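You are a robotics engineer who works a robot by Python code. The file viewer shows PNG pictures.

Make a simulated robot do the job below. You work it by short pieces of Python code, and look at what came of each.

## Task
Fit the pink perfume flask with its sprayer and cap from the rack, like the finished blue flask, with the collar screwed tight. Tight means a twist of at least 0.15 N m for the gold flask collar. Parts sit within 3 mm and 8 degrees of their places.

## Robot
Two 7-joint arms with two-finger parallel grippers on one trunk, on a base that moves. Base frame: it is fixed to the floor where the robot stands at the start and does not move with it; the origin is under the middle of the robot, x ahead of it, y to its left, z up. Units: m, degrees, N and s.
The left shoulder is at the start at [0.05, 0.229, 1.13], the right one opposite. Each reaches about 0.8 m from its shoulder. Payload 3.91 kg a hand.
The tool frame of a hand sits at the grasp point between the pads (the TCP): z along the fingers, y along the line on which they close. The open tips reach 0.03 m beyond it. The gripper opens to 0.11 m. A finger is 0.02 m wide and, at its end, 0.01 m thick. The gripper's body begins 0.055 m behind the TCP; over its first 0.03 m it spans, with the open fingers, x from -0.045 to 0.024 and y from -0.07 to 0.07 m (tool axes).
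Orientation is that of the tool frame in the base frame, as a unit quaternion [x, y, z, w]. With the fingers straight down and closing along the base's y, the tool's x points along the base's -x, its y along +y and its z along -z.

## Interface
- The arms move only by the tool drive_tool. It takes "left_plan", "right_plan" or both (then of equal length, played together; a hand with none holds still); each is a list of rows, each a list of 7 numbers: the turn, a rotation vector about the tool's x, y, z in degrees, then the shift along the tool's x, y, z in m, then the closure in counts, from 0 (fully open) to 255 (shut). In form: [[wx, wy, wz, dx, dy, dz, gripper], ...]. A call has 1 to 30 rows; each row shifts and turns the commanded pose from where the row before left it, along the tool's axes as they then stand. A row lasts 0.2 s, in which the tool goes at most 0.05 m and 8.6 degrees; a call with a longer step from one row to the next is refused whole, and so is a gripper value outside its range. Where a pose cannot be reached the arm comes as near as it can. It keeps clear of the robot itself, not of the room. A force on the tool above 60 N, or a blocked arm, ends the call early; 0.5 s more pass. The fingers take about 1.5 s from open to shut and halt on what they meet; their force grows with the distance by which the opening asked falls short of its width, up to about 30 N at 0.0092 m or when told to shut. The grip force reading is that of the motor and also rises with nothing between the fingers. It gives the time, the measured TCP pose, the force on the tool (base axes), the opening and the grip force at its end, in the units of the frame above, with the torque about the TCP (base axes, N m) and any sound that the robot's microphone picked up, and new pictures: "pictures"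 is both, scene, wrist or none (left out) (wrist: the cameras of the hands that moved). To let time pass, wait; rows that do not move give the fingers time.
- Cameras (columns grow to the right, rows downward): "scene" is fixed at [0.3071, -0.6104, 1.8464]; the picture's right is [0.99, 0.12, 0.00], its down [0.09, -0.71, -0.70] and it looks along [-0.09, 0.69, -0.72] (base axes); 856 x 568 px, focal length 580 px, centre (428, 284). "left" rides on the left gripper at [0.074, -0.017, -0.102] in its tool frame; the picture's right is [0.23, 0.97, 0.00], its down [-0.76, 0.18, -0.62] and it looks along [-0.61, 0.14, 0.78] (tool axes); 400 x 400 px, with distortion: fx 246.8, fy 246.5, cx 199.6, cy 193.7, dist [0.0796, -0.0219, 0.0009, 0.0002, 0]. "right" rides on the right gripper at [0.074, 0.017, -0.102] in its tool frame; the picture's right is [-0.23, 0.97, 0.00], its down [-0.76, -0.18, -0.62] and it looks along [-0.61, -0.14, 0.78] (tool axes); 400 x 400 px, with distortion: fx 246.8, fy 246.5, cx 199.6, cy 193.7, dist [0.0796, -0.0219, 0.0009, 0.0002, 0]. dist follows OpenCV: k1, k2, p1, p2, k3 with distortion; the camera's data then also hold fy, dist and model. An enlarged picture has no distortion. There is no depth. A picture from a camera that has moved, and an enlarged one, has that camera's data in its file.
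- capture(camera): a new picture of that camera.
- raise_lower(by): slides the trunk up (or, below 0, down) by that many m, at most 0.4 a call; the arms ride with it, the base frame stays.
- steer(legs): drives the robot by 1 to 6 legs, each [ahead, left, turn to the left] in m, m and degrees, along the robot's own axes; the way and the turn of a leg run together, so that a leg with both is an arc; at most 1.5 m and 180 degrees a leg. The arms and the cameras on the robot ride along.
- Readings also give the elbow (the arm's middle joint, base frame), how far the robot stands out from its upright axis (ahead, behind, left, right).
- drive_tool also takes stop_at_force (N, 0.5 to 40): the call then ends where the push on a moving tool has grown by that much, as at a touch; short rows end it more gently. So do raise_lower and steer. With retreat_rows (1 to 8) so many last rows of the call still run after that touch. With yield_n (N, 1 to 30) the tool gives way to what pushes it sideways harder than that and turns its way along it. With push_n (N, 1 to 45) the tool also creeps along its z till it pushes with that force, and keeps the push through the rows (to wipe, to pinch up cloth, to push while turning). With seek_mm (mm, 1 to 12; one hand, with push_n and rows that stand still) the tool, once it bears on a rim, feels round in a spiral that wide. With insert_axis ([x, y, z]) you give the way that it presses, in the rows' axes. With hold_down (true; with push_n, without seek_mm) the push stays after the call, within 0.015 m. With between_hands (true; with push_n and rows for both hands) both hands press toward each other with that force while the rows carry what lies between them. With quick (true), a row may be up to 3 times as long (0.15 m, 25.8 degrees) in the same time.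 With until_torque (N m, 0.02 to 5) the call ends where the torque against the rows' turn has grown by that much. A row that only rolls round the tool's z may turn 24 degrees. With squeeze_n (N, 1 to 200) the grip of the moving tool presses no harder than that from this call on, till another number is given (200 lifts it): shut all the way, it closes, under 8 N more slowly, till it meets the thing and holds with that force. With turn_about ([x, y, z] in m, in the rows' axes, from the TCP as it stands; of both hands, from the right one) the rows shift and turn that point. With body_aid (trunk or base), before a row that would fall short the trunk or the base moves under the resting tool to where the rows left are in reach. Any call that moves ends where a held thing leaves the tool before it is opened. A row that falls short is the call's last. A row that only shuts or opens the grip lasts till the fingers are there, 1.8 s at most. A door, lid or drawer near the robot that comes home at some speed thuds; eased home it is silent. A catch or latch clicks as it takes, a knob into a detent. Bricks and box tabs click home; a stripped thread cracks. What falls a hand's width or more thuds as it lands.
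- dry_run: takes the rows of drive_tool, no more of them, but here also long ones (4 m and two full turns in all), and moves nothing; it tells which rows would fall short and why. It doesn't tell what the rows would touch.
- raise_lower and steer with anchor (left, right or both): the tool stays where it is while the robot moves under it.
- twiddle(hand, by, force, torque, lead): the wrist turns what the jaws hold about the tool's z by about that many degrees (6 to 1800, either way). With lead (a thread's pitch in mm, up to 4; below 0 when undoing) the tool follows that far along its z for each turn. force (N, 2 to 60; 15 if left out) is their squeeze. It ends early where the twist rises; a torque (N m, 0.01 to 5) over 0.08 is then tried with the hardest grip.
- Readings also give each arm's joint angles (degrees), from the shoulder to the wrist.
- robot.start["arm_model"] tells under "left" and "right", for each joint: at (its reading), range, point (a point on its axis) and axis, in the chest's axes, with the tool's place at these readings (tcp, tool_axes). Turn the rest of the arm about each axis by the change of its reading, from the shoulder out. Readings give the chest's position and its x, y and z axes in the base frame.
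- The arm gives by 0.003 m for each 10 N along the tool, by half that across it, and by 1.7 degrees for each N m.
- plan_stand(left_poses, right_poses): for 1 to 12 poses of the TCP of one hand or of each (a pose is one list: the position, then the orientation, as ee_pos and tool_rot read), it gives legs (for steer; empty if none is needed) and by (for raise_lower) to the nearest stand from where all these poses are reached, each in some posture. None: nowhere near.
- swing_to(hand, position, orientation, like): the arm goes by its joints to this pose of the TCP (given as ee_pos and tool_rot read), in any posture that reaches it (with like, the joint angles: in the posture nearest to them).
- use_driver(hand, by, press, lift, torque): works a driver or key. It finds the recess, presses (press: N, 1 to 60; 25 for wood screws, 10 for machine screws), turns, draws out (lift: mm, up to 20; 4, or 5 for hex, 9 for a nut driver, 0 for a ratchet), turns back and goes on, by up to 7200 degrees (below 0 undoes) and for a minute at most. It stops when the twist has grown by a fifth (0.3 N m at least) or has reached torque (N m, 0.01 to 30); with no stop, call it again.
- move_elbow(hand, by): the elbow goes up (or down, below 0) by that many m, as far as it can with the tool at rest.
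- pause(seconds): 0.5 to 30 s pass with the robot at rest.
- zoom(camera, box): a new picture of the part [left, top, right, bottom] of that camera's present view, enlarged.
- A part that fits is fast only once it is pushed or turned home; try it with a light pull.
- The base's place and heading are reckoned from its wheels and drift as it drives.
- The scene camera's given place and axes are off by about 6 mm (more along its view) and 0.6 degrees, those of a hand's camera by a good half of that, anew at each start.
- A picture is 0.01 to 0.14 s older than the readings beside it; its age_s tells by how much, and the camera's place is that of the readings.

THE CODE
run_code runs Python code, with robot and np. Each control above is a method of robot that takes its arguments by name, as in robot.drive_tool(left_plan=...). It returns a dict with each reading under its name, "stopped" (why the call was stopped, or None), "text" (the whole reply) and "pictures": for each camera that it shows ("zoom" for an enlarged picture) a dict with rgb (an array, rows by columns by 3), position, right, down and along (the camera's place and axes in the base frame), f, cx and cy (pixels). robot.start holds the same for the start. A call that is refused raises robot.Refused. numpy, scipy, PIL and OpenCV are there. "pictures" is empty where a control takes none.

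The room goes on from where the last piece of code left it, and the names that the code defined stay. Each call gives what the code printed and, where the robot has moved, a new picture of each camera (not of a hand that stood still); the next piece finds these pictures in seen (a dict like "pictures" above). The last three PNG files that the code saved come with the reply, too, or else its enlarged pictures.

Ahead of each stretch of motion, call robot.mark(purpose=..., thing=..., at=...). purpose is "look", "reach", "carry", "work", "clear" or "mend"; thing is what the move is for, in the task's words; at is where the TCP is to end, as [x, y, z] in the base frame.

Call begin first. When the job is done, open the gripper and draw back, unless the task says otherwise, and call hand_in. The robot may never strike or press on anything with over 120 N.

Request:
begin()

```text
The code runs in /workdir/runs/start0.
time: 0.0
left_ee_pos: [0.5441, 0.2097, 1.0583]
left_tool_rot: [0.0, 1.0, 0.0, 0.001]
left_force: [-0.1, 0.7, 0.3]
left_torque: [0.0, -0.02, 0.0]
left_opening: 0.11
left_gripper_force: 0.0
left_joint angles: [87.8, 31.5, -63.2, 75.0, 80.9, -114.2, 41.1]
left_elbow: [0.3239, 0.375, 1.1275]
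right_ee_pos: [0.3065, -0.1744, 1.1043]
right_tool_rot: [0.001, 1.0, 0.0, 0.0]
right_force: [-0.7, 1.0, 0.7]
right_torque: [0.02, -0.02, 0.02]
right_opening: 0.1103
right_gripper_force: 0.1
right_joint angles: [94.9, 46.2, -58.4, 126.6, -64.5, 115.2, -92.8]
right_elbow: [0.2754, -0.4403, 1.1588]
trunk travel left (down, up): [-0.35, 0.153]
robot x, y, heading: [0.0012, 0.001, -0.0]
stands out: [0.592, 0.295, 0.449, 0.511]
chest position: [0.0002, 0.0002, 1.1293]
chest axes: [[1.0, 0.0, 0.0], [0.0, 1.0, 0.0], [0.0, 0.0, 1.0]]
at 0 s; pictures: scene, right, left
```

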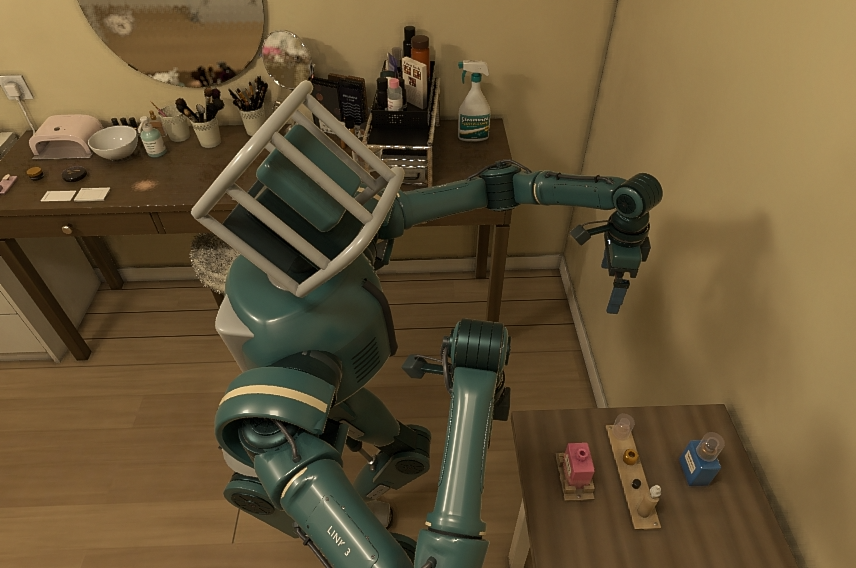

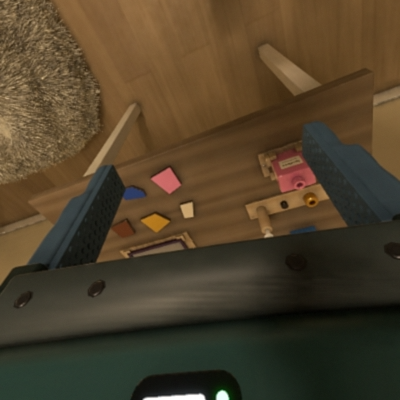

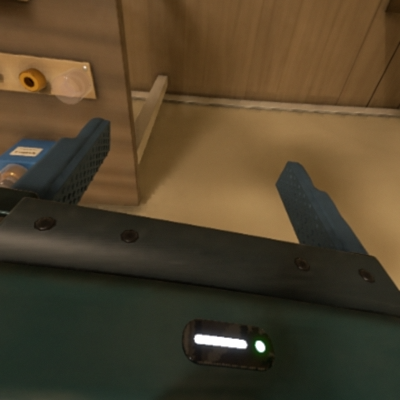

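```python
from PIL import Image
import json
print(robot.start.keys())
print(robot.start['arm_model'])
for k,v in robot.start['pictures'].items():
    print(k,{a:b for a,b in v.items() if a!='rgb'})
z=robot.zoom(camera='scene',box=[540,390,740,550])
print(z['text'])
zs=z['pictures']['zoom']
print({a:b for a,b in zs.items() if a!='rgb'}, zs['rgb'].shape)
Image.fromarray(zs['rgb']).save('z0.png')
```

```text
dict_keys(['stopped', 'text', 'time', 'left_ee_pos', 'left_tool_rot', 'left_force', 'left_torque', 'left_opening', 'left_gripper_force', 'left_joint angles', 'left_elbow', 'right_ee_pos', 'right_tool_rot', 'right_force', 'right_torque', 'right_opening', 'right_gripper_force', 'right_joint angles', 'right_elbow', 'trunk travel left (down, up)', 'robot x, y, heading', 'stands out', 'chest position', 'chest axes', 'pictures', 'arm_model'])
{'left': {'at': [87.79, 31.54, -63.18, 75.0, 80.94, -114.17, 41.07], 'range': [[-66.0, 170.0], [-23.0, 147.0], [-147.0, 147.0], [2.0, 144.0], [-164.0, 164.0], [-115.0, 115.0], [-172.0, 172.0]], 'point': [[0.05, 0.1646, 0.0], [0.05, 0.229, 0.0], [0.1292, 0.2776, -0.0031], [0.3237, 0.3759, -0.0016], [0.4037, 0.3325, 0.0349], [0.544, 0.2102, 0.1184], [0.544, 0.2102, 0.0634]], 'axis': [[0.0, -1.0, 0.0], [0.0386, 0.0, 0.9993], [-0.8516, -0.5231, 0.0329], [0.2013, -0.3845, -0.9009], [-0.6878, 0.5993, -0.4095], [-0.657, -0.7539, 0.0002], [0.0001, 0.0001, 1.0]], 'slides': [False, False, False, False, False, False, False], 'tcp': [0.544, 0.2102, -0.0716], 'tool_axes': [[-1.0, 0.0, 0.0001], [0.0, 1.0, -0.0001], [-0.0001, -0.0001, -1.0]]}, 'right': {'at': [94.9, 46.22, -58.44, 126.65, -64.47, 115.16, -92.81], 'range': [[-66.0, 170.0], [-23.0, 147.0], [-147.0, 147.0], [2.0, 144.0], [-164.0, 164.0], [-115.0, 115.0], [-172.0, 172.0]], 'point': [[0.05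, -0.1646, 0.0], [0.05, -0.229, 0.0], [0.1141, -0.2961, 0.0055], [0.2751, -0.441, 0.0298], [0.2972, -0.3588, 0.0784], [0.3062, -0.1744, 0.1652], [0.3062, -0.1744, 0.1102]], 'axis': [[0.0, -1.0, 0.0], [0.0854, 0.0, -0.9963], [0.6894, -0.722, 0.0591], [-0.4493, -0.3621, 0.8167], [0.0445, 0.904, 0.4253], [-0.9988, 0.0491, 0.0001], [-0.0001, 0.0001, -1.0]], 'slides': [False, False, False, False, False, False, False], 'tcp': [0.3062, -0.1744, -0.0248], 'tool_axes': [[-1.0, 0.0, 0.0001], [0.0, 1.0, 0.0001], [-0.0001, 0.0001, -1.0]]}}
scene {'position': array([ 0.3071, -0.6104,  1.8464]), 'right': array([0.9925, 0.1221, 0.    ]), 'down': array([ 0.0876, -0.7118, -0.6969]), 'along': array([-0.0851,  0.6917, -0.7172]), 'f': 580.0, 'cx': 428.0, 'cy': 284.0, 'age_s': 0.023}
right {'position': array([ 0.2319, -0.1582,  1.2083]), 'right': array([0.2267, 0.9739, 0.0013]), 'down': array([ 0.7617, -0.1782,  0.6229]), 'along': array([ 0.607 , -0.1402, -0.7822]), 'f': 246.8, 'cx': 199.6, 'cy': 193.7, 'fy': 246.5, 'dist': array([ 0.0796, -0.0219,  0.0009,  0.0002,  0.    ]), 'model': 'radial', 'age_s': 0.025}
left {'position': array([0.47 , 0.194, 1.161]), 'right': array([-2.282e-01,  9.736e-01,  6.000e-04]), 'down': array([0.7622, 0.1783, 0.6223]), 'along': array([ 0.6058,  0.1425, -0.7828]), 'f': 246.8, 'cx': 199.6, 'cy': 193.7, 'fy': 246.5, 'dist': array([ 0.0796, -0.0219,  0.0009,  0.0002,  0.    ]), 'model': 'radial', 'age_s': 0.03}
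3.55 times; it has an f, cx and cy of its own
{'position': array([ 0.3071, -0.6104,  1.8464]), 'right': array([0.9925, 0.1221, 0.    ]), 'down': array([ 0.0876, -0.7118, -0.6969]), 'along': array([-0.0851,  0.6917, -0.7172]), 'f': 2059.0, 'cx': -324.6, 'cy': -376.3, 'age_s': 0.023} (568, 856, 3)
at 0 s; pictures: z0.png
```

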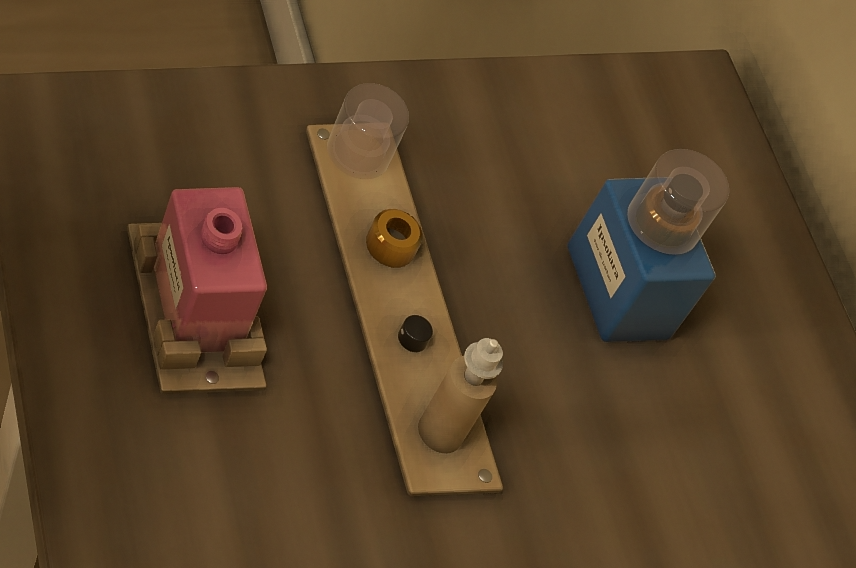

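```python
Z={}
def zz(name,cam,box):
    z=robot.zoom(camera=cam,box=box)
    Z[name]=z['pictures']['zoom']
    Image.fromarray(Z[name]['rgb']).save(name+'.png')
    print(name,z['text'],{a:b for a,b in Z[name].items() if a in('f','cx','cy')},Z[name]['rgb'].shape)
    return Z[name]
zz('s_blue','scene',[660,415,760,495])
zz('s_rack','scene',[600,465,690,535])
zz('s_pink','scene',[550,410,660,505])
```

```text
s_blue 7.10 times; it has an f, cx and cy of its own {'f': 4118.0, 'cx': -1574.2, 'cy': -930.1} (568, 856, 3)
s_rack 8.11 times; it has an f, cx and cy of its own {'f': 4706.3, 'cx': -1332.8, 'cy': -1468.7} (568, 856, 3)
s_pink 5.98 times; it has an f, cx and cy of its own {'f': 3467.8, 'cx': -630.3, 'cy': -753.3} (568, 856, 3)
at 0 s; pictures: s_blue.png, s_rack.png, s_pink.png
```

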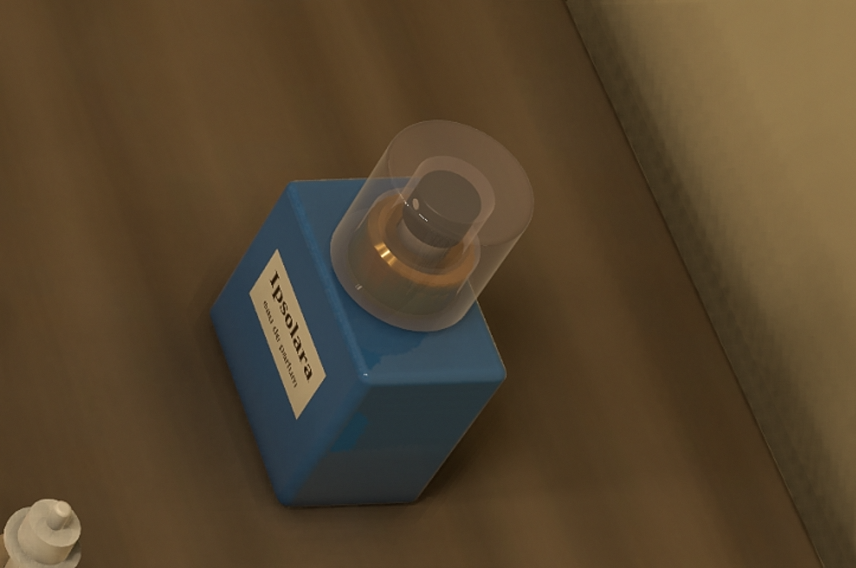

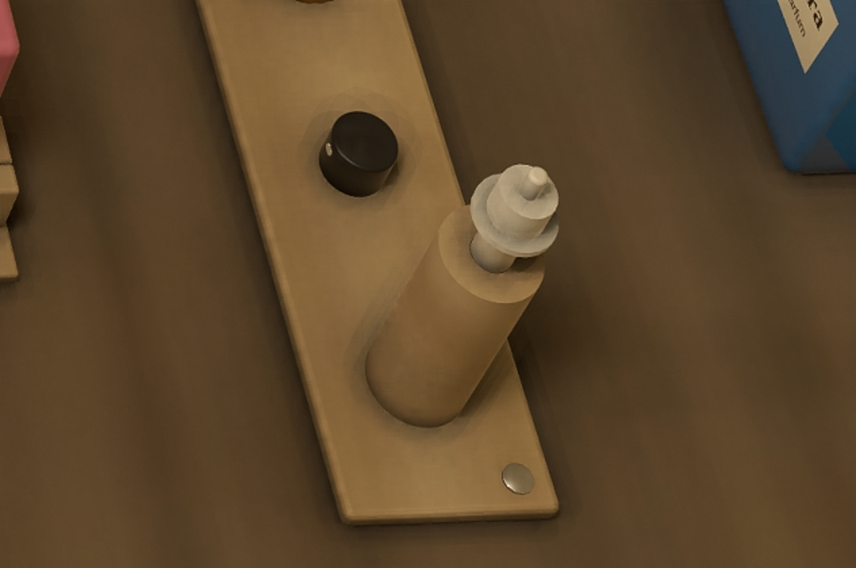

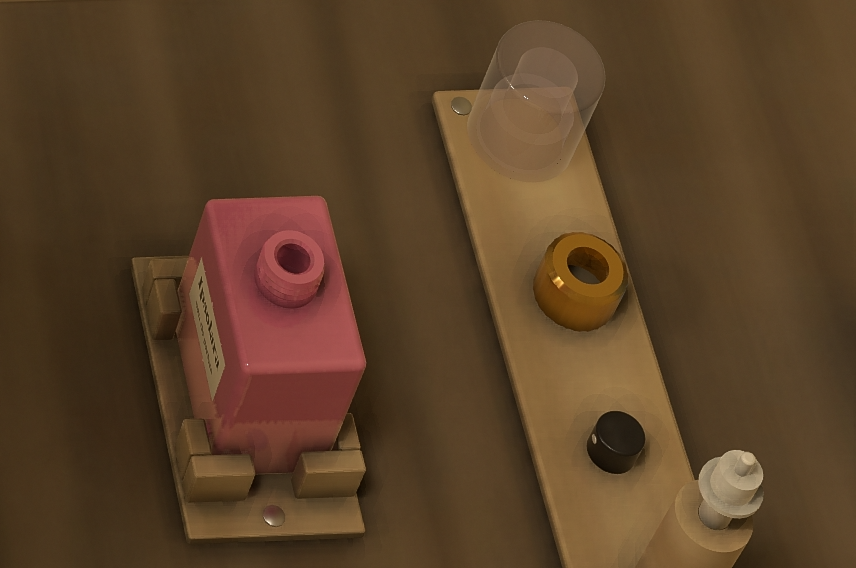

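```python
zz('r0','right',[235,135,345,245])
zz('l0','left',[0,40,110,150])
zz('l1','left',[0,120,90,210])
```

```text
r0 3.65 times; it has an f, cx and cy of its own {'f': 901.0, 'cx': -123.5, 'cy': 213.4} (400, 400, 3)
l0 3.74 times; it has an f, cx and cy of its own {'f': 922.5, 'cx': 720.5, 'cy': 557.5} (400, 400, 3)
l1 4.52 times; it has an f, cx and cy of its own {'f': 1115.0, 'cx': 876.4, 'cy': 327.2} (400, 400, 3)
at 0 s; pictures: r0.png, l0.png, l1.png
```

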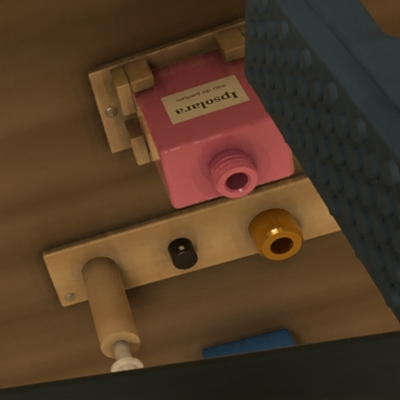

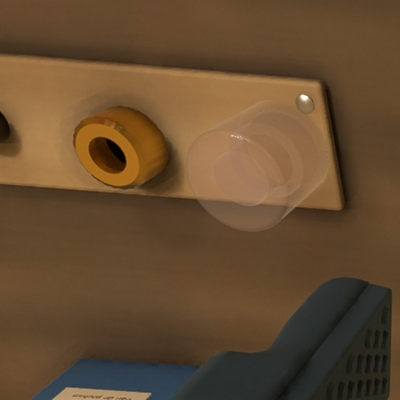

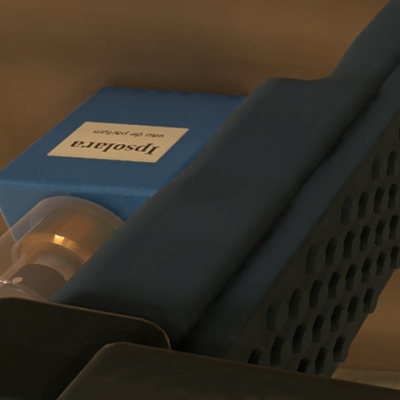

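```python
import cv2
def ray(p,u,v):
    if 'dist' in p and p['dist'] is not None and np.any(p['dist']):
        K=np.array([[p['f'],0,p['cx']],[0,p.get('fy',p['f']),p['cy']],[0,0,1]])
        x,y=cv2.undistortPoints(np.array([[[u,v]]],float),K,np.array(p['dist']))[0,0]
    else:
        x=(u-p['cx'])/p['f'];y=(v-p['cy'])/p.get('fy',p['f'])
    d=np.array(p['right'])*x+np.array(p['down'])*y+np.array(p['along'])
    return np.array(p['position']),d/np.linalg.norm(d)
def proj(p,X):
    d=np.array(X)-p['position']
    M=np.array([p['right'],p['down'],p['along']]).T
    c=np.linalg.solve(M,d.T).T
    x=c[...,0]/c[...,2];y=c[...,1]/c[...,2]
    if 'dist' in p and p['dist'] is not None and np.any(p['dist']):
        k1,k2,p1,p2,k3=p['dist'];r2=x*x+y*y
        rr=1+k1*r2+k2*r2**2+k3*r2**3
        x,y=x*rr+2*p1*x*y+p2*(r2+2*x*x),y*rr+p1*(r2+2*y*y)+2*p2*x*y
    return np.stack([x*p['f']+p['cx'],y*p.get('fy',p['f'])+p['cy']],-1)
def tri(*obs):
    A=np.zeros((3,3));b=np.zeros(3);rs=[]
    for p,u,v in obs:
        o,d=ray(p,u,v);P=np.eye(3)-np.outer(d,d);A+=P;b+=P@o;rs.append((o,P))
    X=np.linalg.solve(A,b)
    return X,[round(float(np.linalg.norm(P@(X-o))),4) for o,P in rs]
def onz(p,u,v,z):
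    o,d=ray(p,u,v);return o+d*(z-o[2])/d[2]
def big(name,s=2,out=None):
    im=Image.fromarray(Z[name]['rgb']);im.resize((im.width*s,im.height*s),Image.LANCZOS).save(out or name+'.png')
zz('r1','right',[265,160,325,220]);big('r1')
zz('r2','right',[235,185,295,245]);big('r2')
zz('l2','left',[0,50,100,110]);big('l2')
np.set_printoptions(precision=4,suppress=True)
print('neck',tri((Z['s_pink'],294,257),(Z['r0'],237,181)))
print('collar',tri((Z['s_pink'],588,264),(Z['r0'],282,245),(Z['l0'],107,155)))
print('collar',tri((Z['r0'],282,245),(Z['l0'],107,155)))
print('button',tri((Z['s_pink'],620,434),(Z['r0'],184,259)))
print('rivet',tri((Z['s_rack'],517,478),(Z['r0'],69,297)))
print('rivet',tri((Z['s_pink'],461,105),(Z['l0'],305,102)))
print('rivet',tri((Z['s_pink'],274,516),(Z['r0'],112,111)))
```

```text
r1 6.70 times; it has an f, cx and cy of its own {'f': 1654.6, 'cx': -430.4, 'cy': 224.6} (400, 400, 3)
r2 6.69 times; it has an f, cx and cy of its own {'f': 1650.2, 'cx': -233.0, 'cy': 58.2} (400, 400, 3)
l2 4.23 times; it has an f, cx and cy of its own {'f': 1044.3, 'cx': 808.7, 'cy': 665.2} (400, 400, 3)
neck (array([ 0.5309, -0.046 ,  0.847 ]), [0.0029, 0.0029])
collar (array([ 0.6274, -0.0073,  0.7969]), [0.0102, 0.0067, 0.01])
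collar (array([ 0.6155, -0.0036,  0.8079]), [0.0034, 0.0034])
button (array([ 0.6485, -0.0548,  0.7734]), [0.0031, 0.0031])
rivet (array([ 0.6761, -0.1285,  0.7633]), [0.0023, 0.0023])
rivet (array([0.598 , 0.0564, 0.7724]), [0.0092, 0.0092])
rivet (array([ 0.5396, -0.088 ,  0.7533]), [0.002, 0.002])
at 0 s; pictures: r1.png, r2.png, l2.png
```

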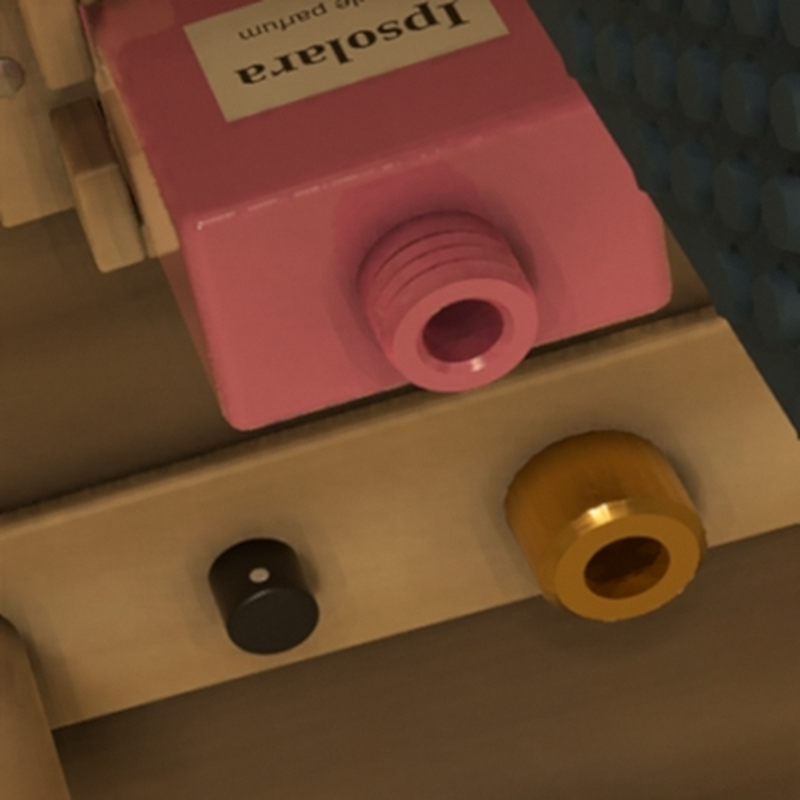

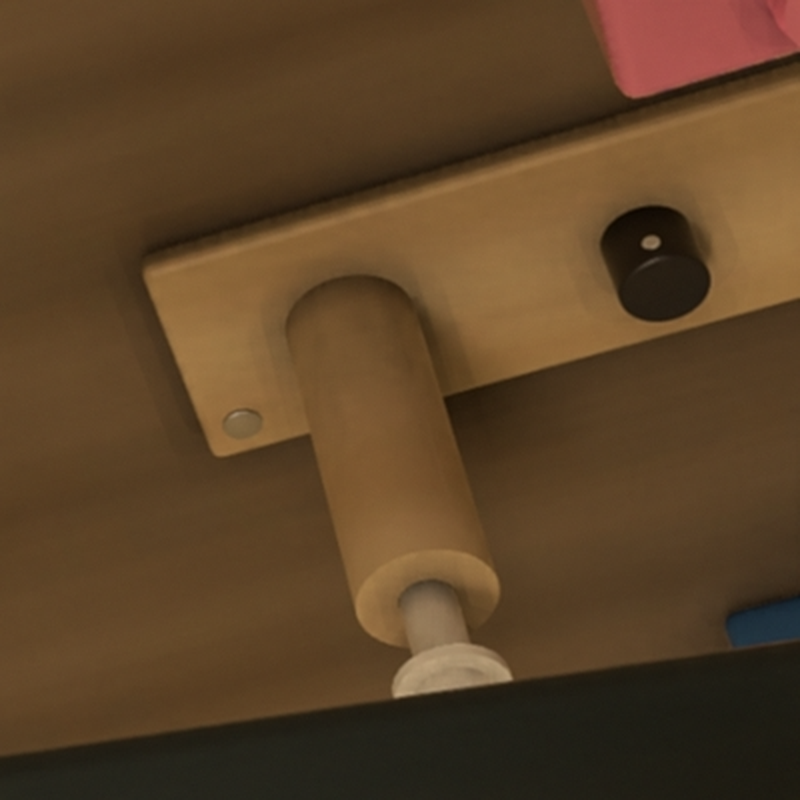

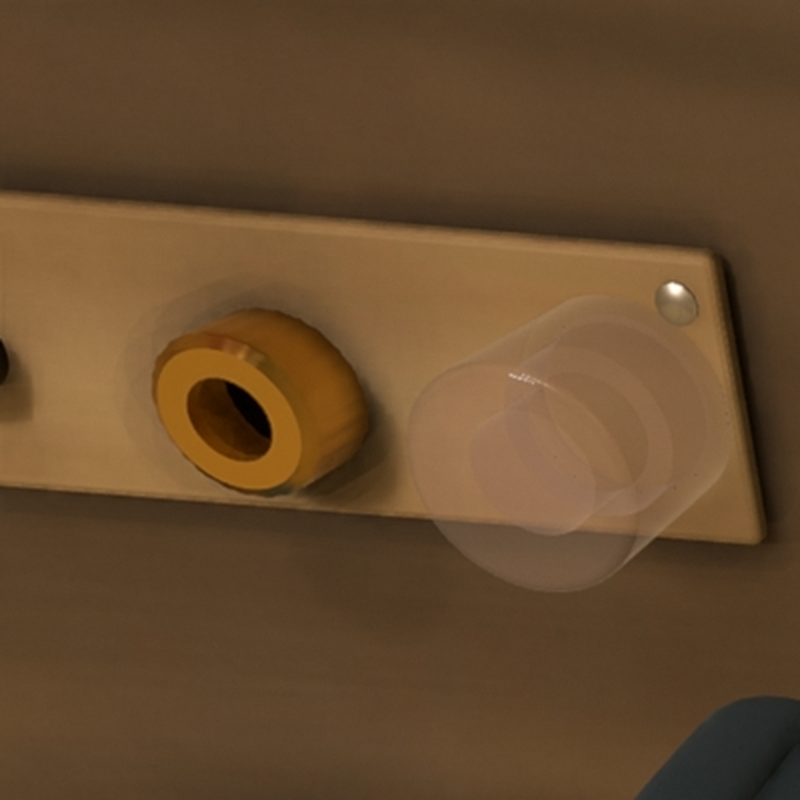

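```python
from scipy.spatial.transform import Rotation as R
S0=robot.start['pictures']['scene'];R0=robot.start['pictures']['right'];L0=robot.start['pictures']['left']
for n,uv in dict(c1=(510,411),c2=(726,404),c3=(531,567),c4=(803,567)).items(): print(n,onz(S0,*uv,0.755))
print('table corner',tri((S0,510,411),(R0,372,69)), onz(R0,372,69,0.755), onz(R0,29,201,0.755))
print('legs',onz(R0,262,48,0),onz(R0,135,106,0))
for n,uv in dict(a=(306,125),b=(408,493),c=(503,490)).items(): print('rack',n,onz(zs,*uv,0.762))
print('holder top',tri((Z['s_rack'],492,253),(Z['r2'],214,299)))
print('stem top',onz(Z['s_rack'],538,176,0.87))
for n,uv in dict(a=(209,200),b=(325,197),c=(366,366),d=(245,370)).items(): print('flask',n,onz(Z['s_pink'],*uv,0.83))
def q(yaw): return (R.from_euler('z',yaw,degrees=True)*R.from_quat([0,1,0,0])).as_quat().tolist()
for yaw in (0,12,45,90,-45,-90):
    poses=[[0.655,-0.105,0.89]+q(yaw),[0.655,-0.105,0.99]+q(yaw),[0.531,-0.046,1.0]+q(yaw),[0.531,-0.046,0.86]+q(yaw),[0.64,-0.055,0.795]+q(yaw),[0.615,0.045,0.81]+q(yaw)]
    print(yaw,'R',robot.plan_stand(right_poses=poses)['text'])
    print(yaw,'L',robot.plan_stand(left_poses=poses)['text'])
```

```text
c1 [0.4005 0.0836 0.755 ]
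c2 [0.8683 0.1589 0.755 ]
c3 [ 0.4453 -0.2325  0.755 ]
c4 [ 0.9258 -0.1734  0.755 ]
table corner (array([0.4037, 0.1047, 0.7266]), [0.0027, 0.0027]) [0.3946 0.092  0.755 ] [ 0.5141 -0.6309  0.755 ]
legs [0.4693 0.0559 0.    ] [ 0.5709 -0.5554  0.    ]
rack a [0.6008 0.0692 0.762 ]
rack b [ 0.6341 -0.1444  0.762 ]
rack c [ 0.6835 -0.1368  0.762 ]
holder top (array([ 0.6552, -0.1073,  0.8307]), [0.0029, 0.0029])
stem top [ 0.6527 -0.1109  0.87  ]
flask a [ 0.5075 -0.0226  0.83  ]
flask b [ 0.5447 -0.0169  0.83  ]
flask c [ 0.5534 -0.0742  0.83  ]
flask d [ 0.516  -0.0801  0.83  ]
0 R legs: [[0.075, 0.075, 0.0], [0.0, 0.0, 15.0]]
by: 0.0
0 L legs: [[0.15, -0.15, 0.0]]
by: 0.0
12 R legs: [[0.075, 0.075, 0.0], [0.0, 0.0, 15.0]]
by: 0.0
12 L legs: [[0.15, -0.15, 0.0]]
by: 0.0
45 R legs: [[0.075, 0.075, 0.0], [0.0, 0.0, 15.0]]
by: 0.0
45 L legs: [[0.15, -0.15, 0.0]]
by: 0.0
90 R legs: [[0.075, 0.075, 0.0], [0.0, 0.0, 15.0]]
by: 0.0
90 L legs: [[0.15, -0.15, 0.0]]
by: 0.0
-45 R legs: [[0.075, 0.075, 0.0], [0.0, 0.0, 15.0]]
by: 0.0
-45 L legs: [[0.15, -0.15, 0.0]]
by: 0.0
-90 R legs: [[0.075, 0.075, 0.0], [0.0, 0.0, 15.0]]
by: 0.0
-90 L legs: [[0.15, -0.15, 0.0]]
by: 0.0
at 0 s; pictures: scene
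```

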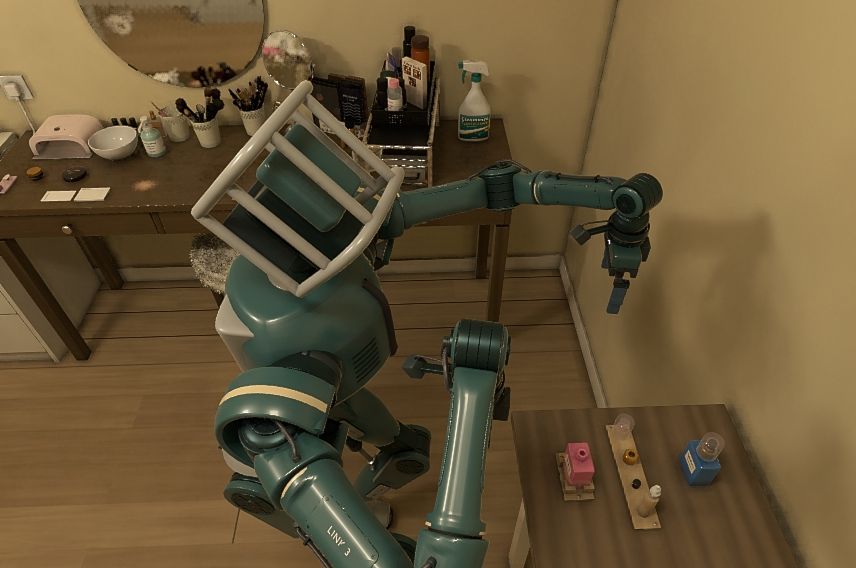

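```python
def Rq(yaw): return R.from_euler('z',yaw,degrees=True)*R.from_quat([0,1,0,0])
def rows_from(p0,r0,poses,grips):
    rows=[]
    for (p,r),g in zip(poses,grips):
        w=np.degrees((r0.inv()*r).as_rotvec());d=r0.inv().apply(np.array(p)-p0)
        rows.append([float(x) for x in (*w,*d)]+[float(g)]);p0=np.array(p);r0=r
    return rows
def legpose(a,l,t):
    th=np.radians(t);M=np.array([[np.sin(th),-(1-np.cos(th))],[1-np.cos(th),np.sin(th)]])/th
    return np.r_[M@[a,l],0],R.from_euler('z',th)
bp,br=legpose(0.095,-0.025,-27)
p0=np.array(robot.start['left_ee_pos']);r0=R.from_quat(robot.start['left_tool_rot'])
print('hand lands',bp+br.apply(p0),'right',bp+br.apply(robot.start['right_ee_pos']))
for yaw in(-81,-60):
    W=[[0.655,-0.107,0.885],[0.655,-0.107,0.99],[0.531,-0.046,0.99],[0.531,-0.046,0.87],[0.531,-0.046,0.93],[0.63,-0.005,0.9],[0.63,-0.005,0.795],[0.64,-0.055,0.795],[0.62,0.045,0.8]]
    poses=[(br.inv().apply(np.array(w)-bp),br.inv()*Rq(yaw)) for w in W]
    d=robot.dry_run(left_plan=rows_from(p0,r0,poses,[0]*len(W)))
    print(d['text'])
```

```text
hand lands [ 0.6657 -0.1062  1.0583] right [ 0.2797 -0.3406  1.1043]
every row is in reach
every row is in reach
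at 0 s; pictures: scene
```

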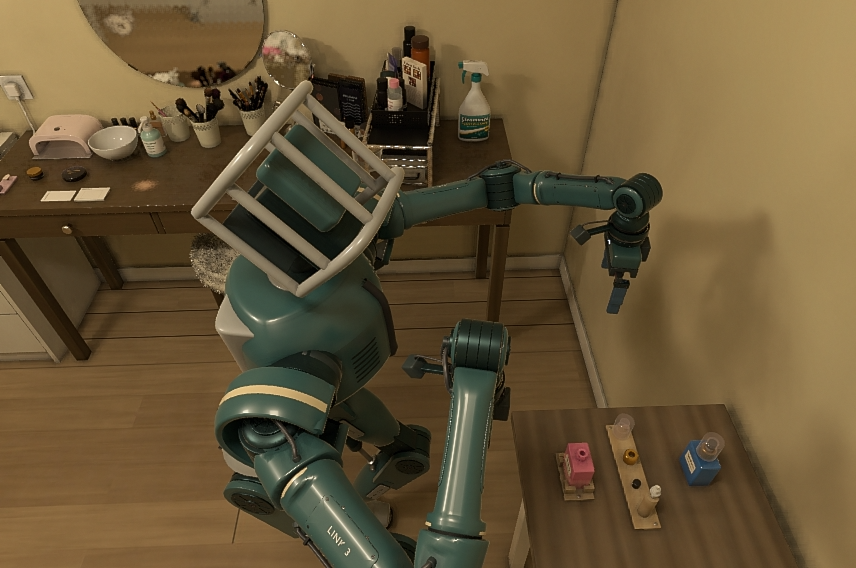

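```python
def zat(name,cam,P,X,half):
    u,v=proj(P,X)
    if cam=='scene': box=[u-half*1.5,v-half,u+half*1.5,v+half]
    else: box=[u-half,v-half,u+half,v+half]
    W,H=(856,568) if cam=='scene' else (400,400)
    box=[int(round(b)) for b in box]
    dx=max(0,-box[0])-max(0,box[2]-W);dy=max(0,-box[1])-max(0,box[3]-H)
    return zz(name,cam,[box[0]+dx,box[1]+dy,box[2]+dx,box[3]+dy])
zz('s_neck','scene',[553,436,613,476])
zz('s_collar','scene',[601,436,661,476])
zz('s_btn','scene',[612,470,672,510])
zz('s_cap','scene',[594,405,654,445])
zz('s_pump','scene',[620,480,680,520])
zz('s_bluetop','scene',[680,426,740,466])
zz('s_lf','scene',[575,265,665,325])
def sheet(names,out,cols=2,s=1):
    ims=[Image.fromarray(Z[n]['rgb']) for n in names];w,h=ims[0].size;w=int(w*s);h=int(h*s)
    o=Image.new('RGB',(w*cols,h*((len(ims)+cols-1)//cols)))
    for i,im in enumerate(ims):o.paste(im.resize((w,h),Image.LANCZOS),((i%cols)*w,(i//cols)*h))
    o.save(out)
import os
for n in Z: 
    if os.path.exists(n+'.png'): os.remove(n+'.png')
sheet(['s_neck','s_collar','s_cap','s_pump'],'a.png');sheet(['s_bluetop','s_btn'],'b.png');sheet(['s_lf'],'c.png',1)
```

```text
s_neck 14.20 times; it has an f, cx and cy of its own {'f': 8236.0, 'cx': -1773.0, 'cy': -2158.4} (568, 856, 3)
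s_collar 14.20 times; it has an f, cx and cy of its own {'f': 8236.0, 'cx': -2454.6, 'cy': -2158.4} (568, 856, 3)
s_btn 14.20 times; it has an f, cx and cy of its own {'f': 8236.0, 'cx': -2610.8, 'cy': -2641.2} (568, 856, 3)
s_cap 14.20 times; it has an f, cx and cy of its own {'f': 8236.0, 'cx': -2355.2, 'cy': -1718.2} (568, 856, 3)
s_pump 14.20 times; it has an f, cx and cy of its own {'f': 8236.0, 'cx': -2724.4, 'cy': -2783.2} (568, 856, 3)
s_bluetop 14.20 times; it has an f, cx and cy of its own {'f': 8236.0, 'cx': -3576.4, 'cy': -2016.4} (568, 856, 3)
s_lf 9.47 times; it has an f, cx and cy of its own {'f': 5490.6, 'cx': -1389.6, 'cy': 179.9} (568, 856, 3)
at 0 s; pictures: a.png, b.png, c.png
```

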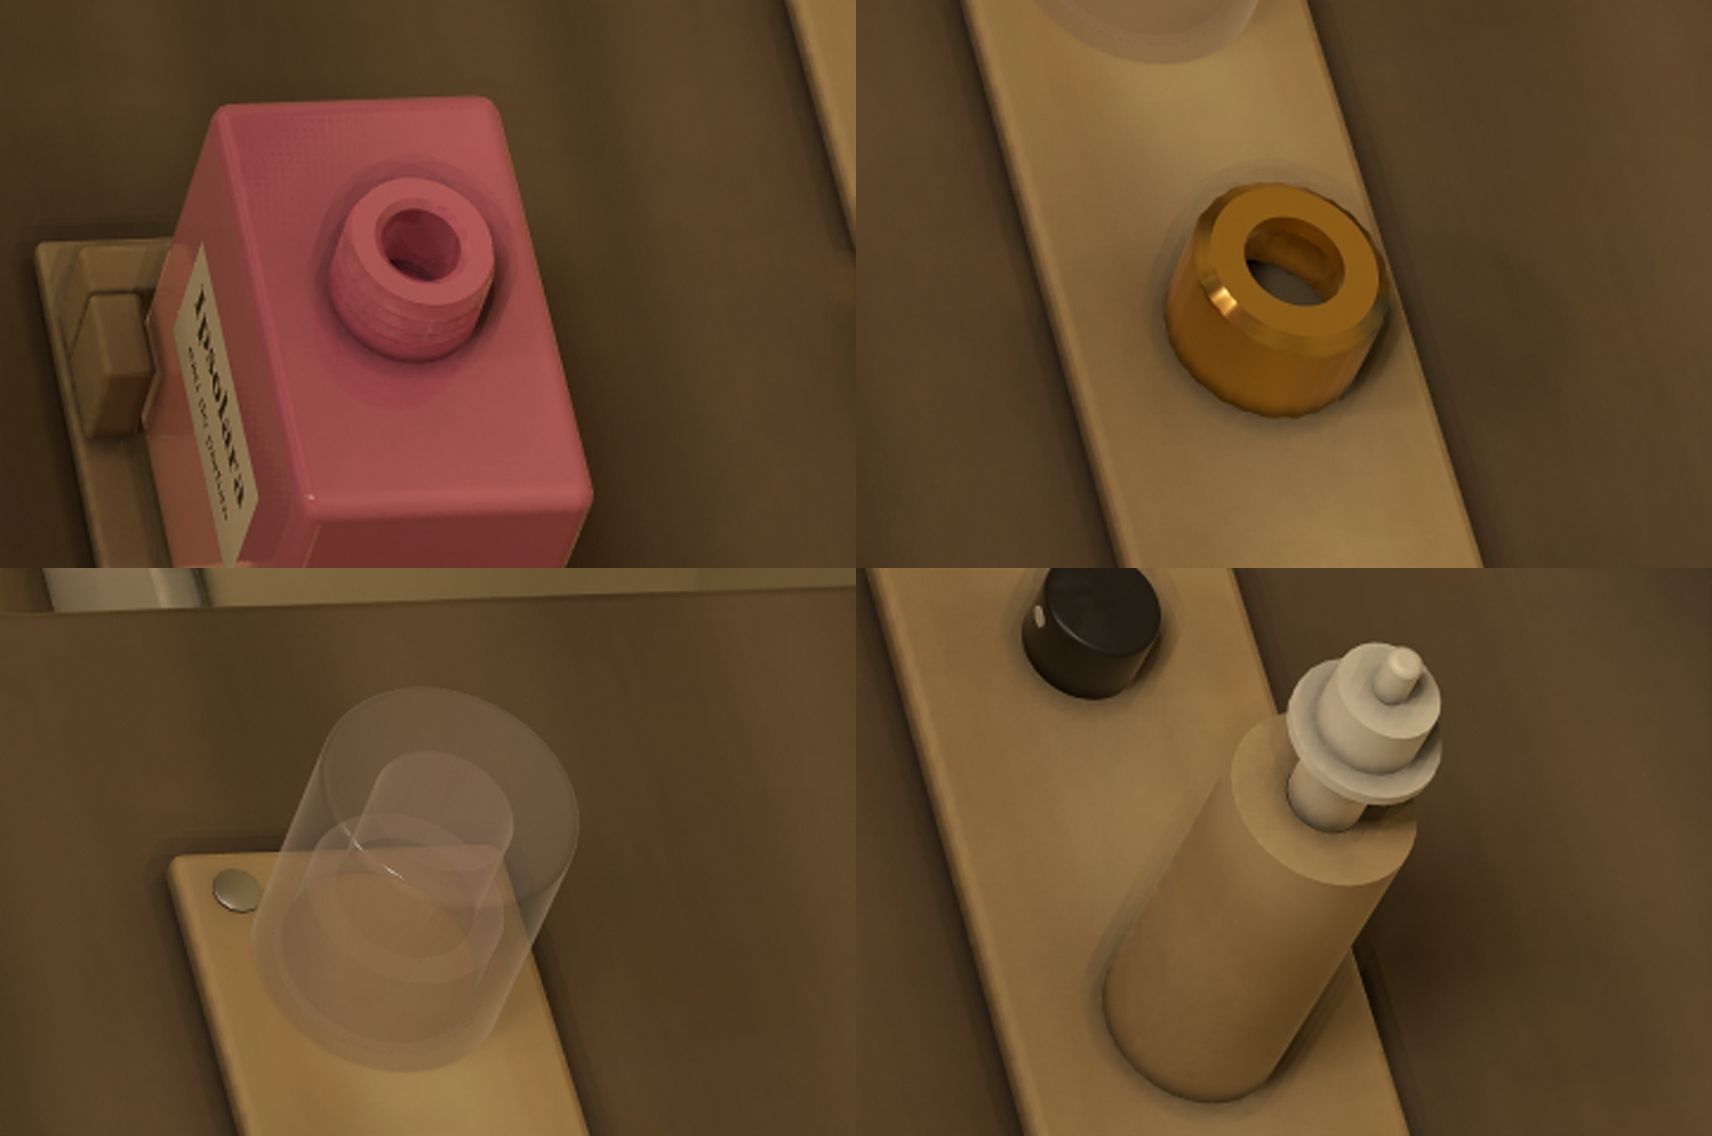

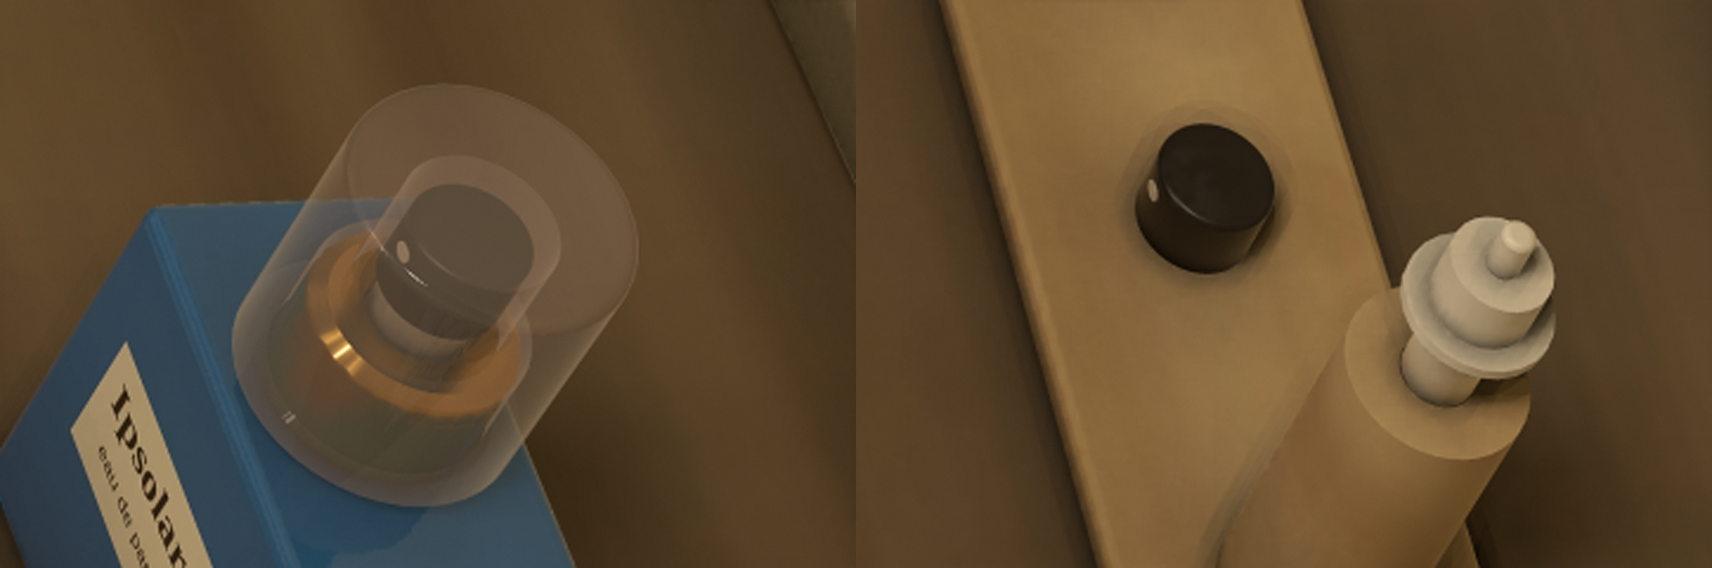

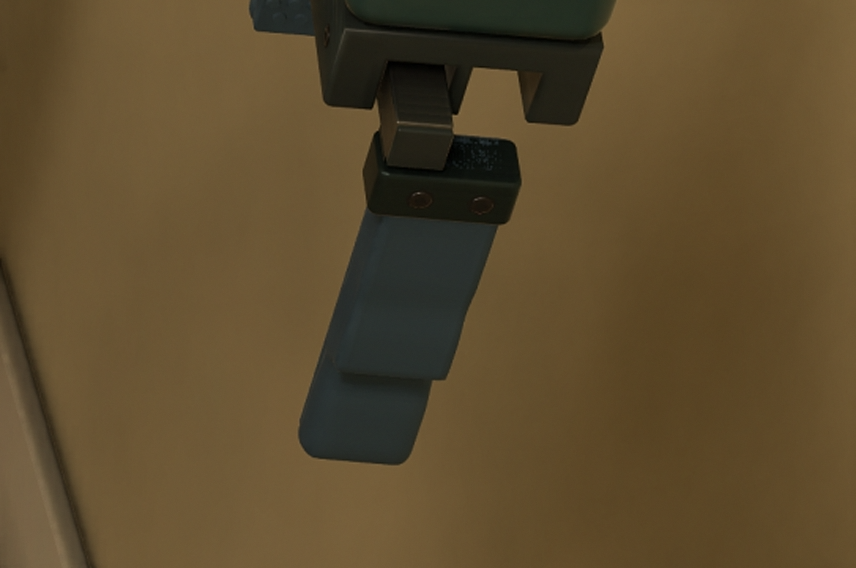

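```python
for f in('a.png','b.png','c.png'):os.remove(f)
def zz(name,cam,box):
    z=robot.zoom(camera=cam,box=box)
    Z[name]=z['pictures']['zoom']
    Z[name]['cam']=cam; Z[name]['tool']=(ST['p'].copy(),ST['r']) if cam=='left' else None
    return Z[name]
ST={}
def upd(r,show=True):
    ST['p']=np.array(r['left_ee_pos']);ST['r']=R.from_quat(r['left_tool_rot']);ST['last']=r
    if show:
        e=(ST['r']*R.from_quat([0,1,0,0]).inv()).as_euler('xyz',degrees=True)
        print('t',r['time'],'stopped',r['stopped'],'p',ST['p'],'rpy',e.round(2),'F',r['left_force'],'T',r['left_torque'],'open',r['left_opening'],'gf',r['left_gripper_force'],'j',r['left_joint angles'])
    return r
robot.mark(purpose='reach',thing='sprayer pump in the rack',at=[0.666,-0.106,1.058])
r=upd(robot.steer(legs=[[0.095,-0.025,-27]]))
print(r['text'])
```

```text
t 1.6 stopped None p [ 0.6654 -0.1139  1.0591] rpy [  0.11   0.03 -27.54] F [0.1, 0.0, 0.1] T [0.01, 0.01, 0.01] open 0.11 gf 0.0 j [87.8, 31.5, -63.2, 74.9, 80.9, -114.3, 41.0]
time: 1.6
left_ee_pos: [0.6654, -0.1139, 1.0591]
left_tool_rot: [0.238, 0.971, 0.001, 0.0]
left_force: [0.1, 0.0, 0.1]
left_torque: [0.01, 0.01, 0.01]
left_opening: 0.11
left_gripper_force: 0.0
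left_joint angles: [87.8, 31.5, -63.2, 74.9, 80.9, -114.3, 41.0]
left_elbow: [0.5453, 0.1356, 1.128]
right_ee_pos: [0.2749, -0.3439, 1.1048]
right_tool_rot: [0.239, 0.971, 0.0, 0.001]
right_force: [-0.7, -0.1, -0.7]
right_torque: [0.04, 0.0, 0.0]
right_opening: 0.1103
right_gripper_force: 0.1
right_joint angles: [94.9, 46.3, -58.4, 126.7, -64.5, 115.1, -92.8]
right_elbow: [0.1229, -0.5634, 1.1607]
trunk travel left (down, up): [-0.35, 0.153]
robot x, y, heading: [0.0824, -0.0472, -27.8]
stands out: [0.593, 0.295, 0.448, 0.512]
chest position: [0.0848, -0.0465, 1.1295]
chest axes: [[0.886, -0.4636, -0.0005], [0.4636, 0.886, 0.0009], [0.0, -0.0011, 1.0]]
at 2 s; pictures: scene, right, left
```

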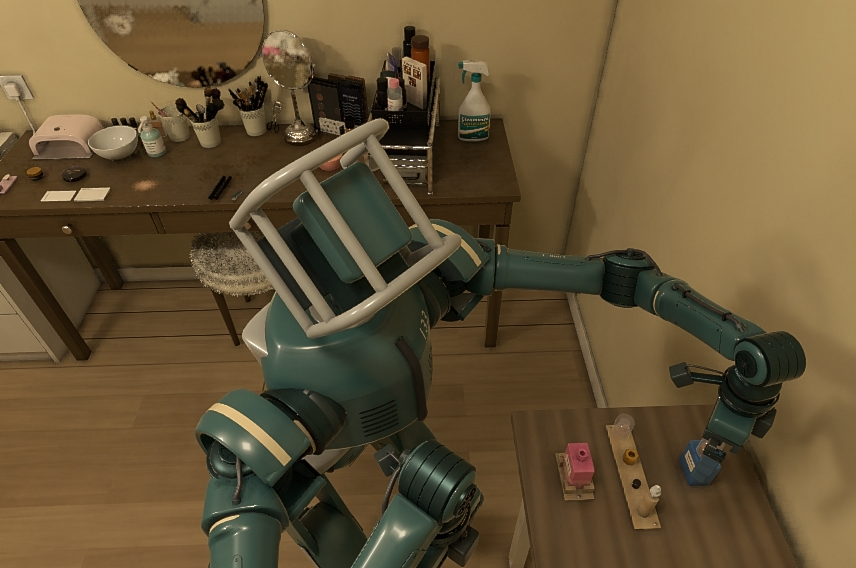

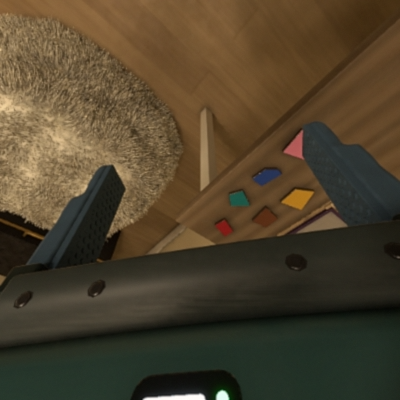

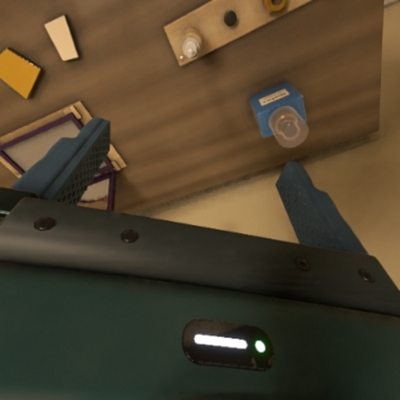

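```python
r=upd(robot.capture(camera='left')) if 'left_ee_pos' in robot.capture(camera='left') else None
L1=seen['left']
print({a:b for a,b in L1.items() if a!='rgb'})
zz('v1_pump','left',[157,12,223,78]);zz('v1_btn','left',[215,0,281,66]);zz('v1_blue','left',[247,82,313,148])
zz('v1_f1','left',[70,100,136,166]);zz('v1_f2','left',[262,145,328,211])
sheet(['v1_pump','v1_btn','v1_blue','v1_f1'],'a.png',2,2)
zz('s1_lf','scene',[680,410,770,470]);sheet(['s1_lf'],'b.png',1)
```

```text
{'position': array([ 0.5907, -0.0942,  1.161 ]), 'right': array([0.2492, 0.9685, 0.0025]), 'down': array([ 0.7573, -0.1965,  0.6228]), 'along': array([ 0.6036, -0.1533, -0.7824]), 'f': 246.8, 'cx': 199.6, 'cy': 193.7, 'fy': 246.5, 'dist': array([ 0.0796, -0.0219,  0.0009,  0.0002,  0.    ]), 'model': 'radial', 'age_s': 0.013}
at 2 s; pictures: a.png, b.png
```

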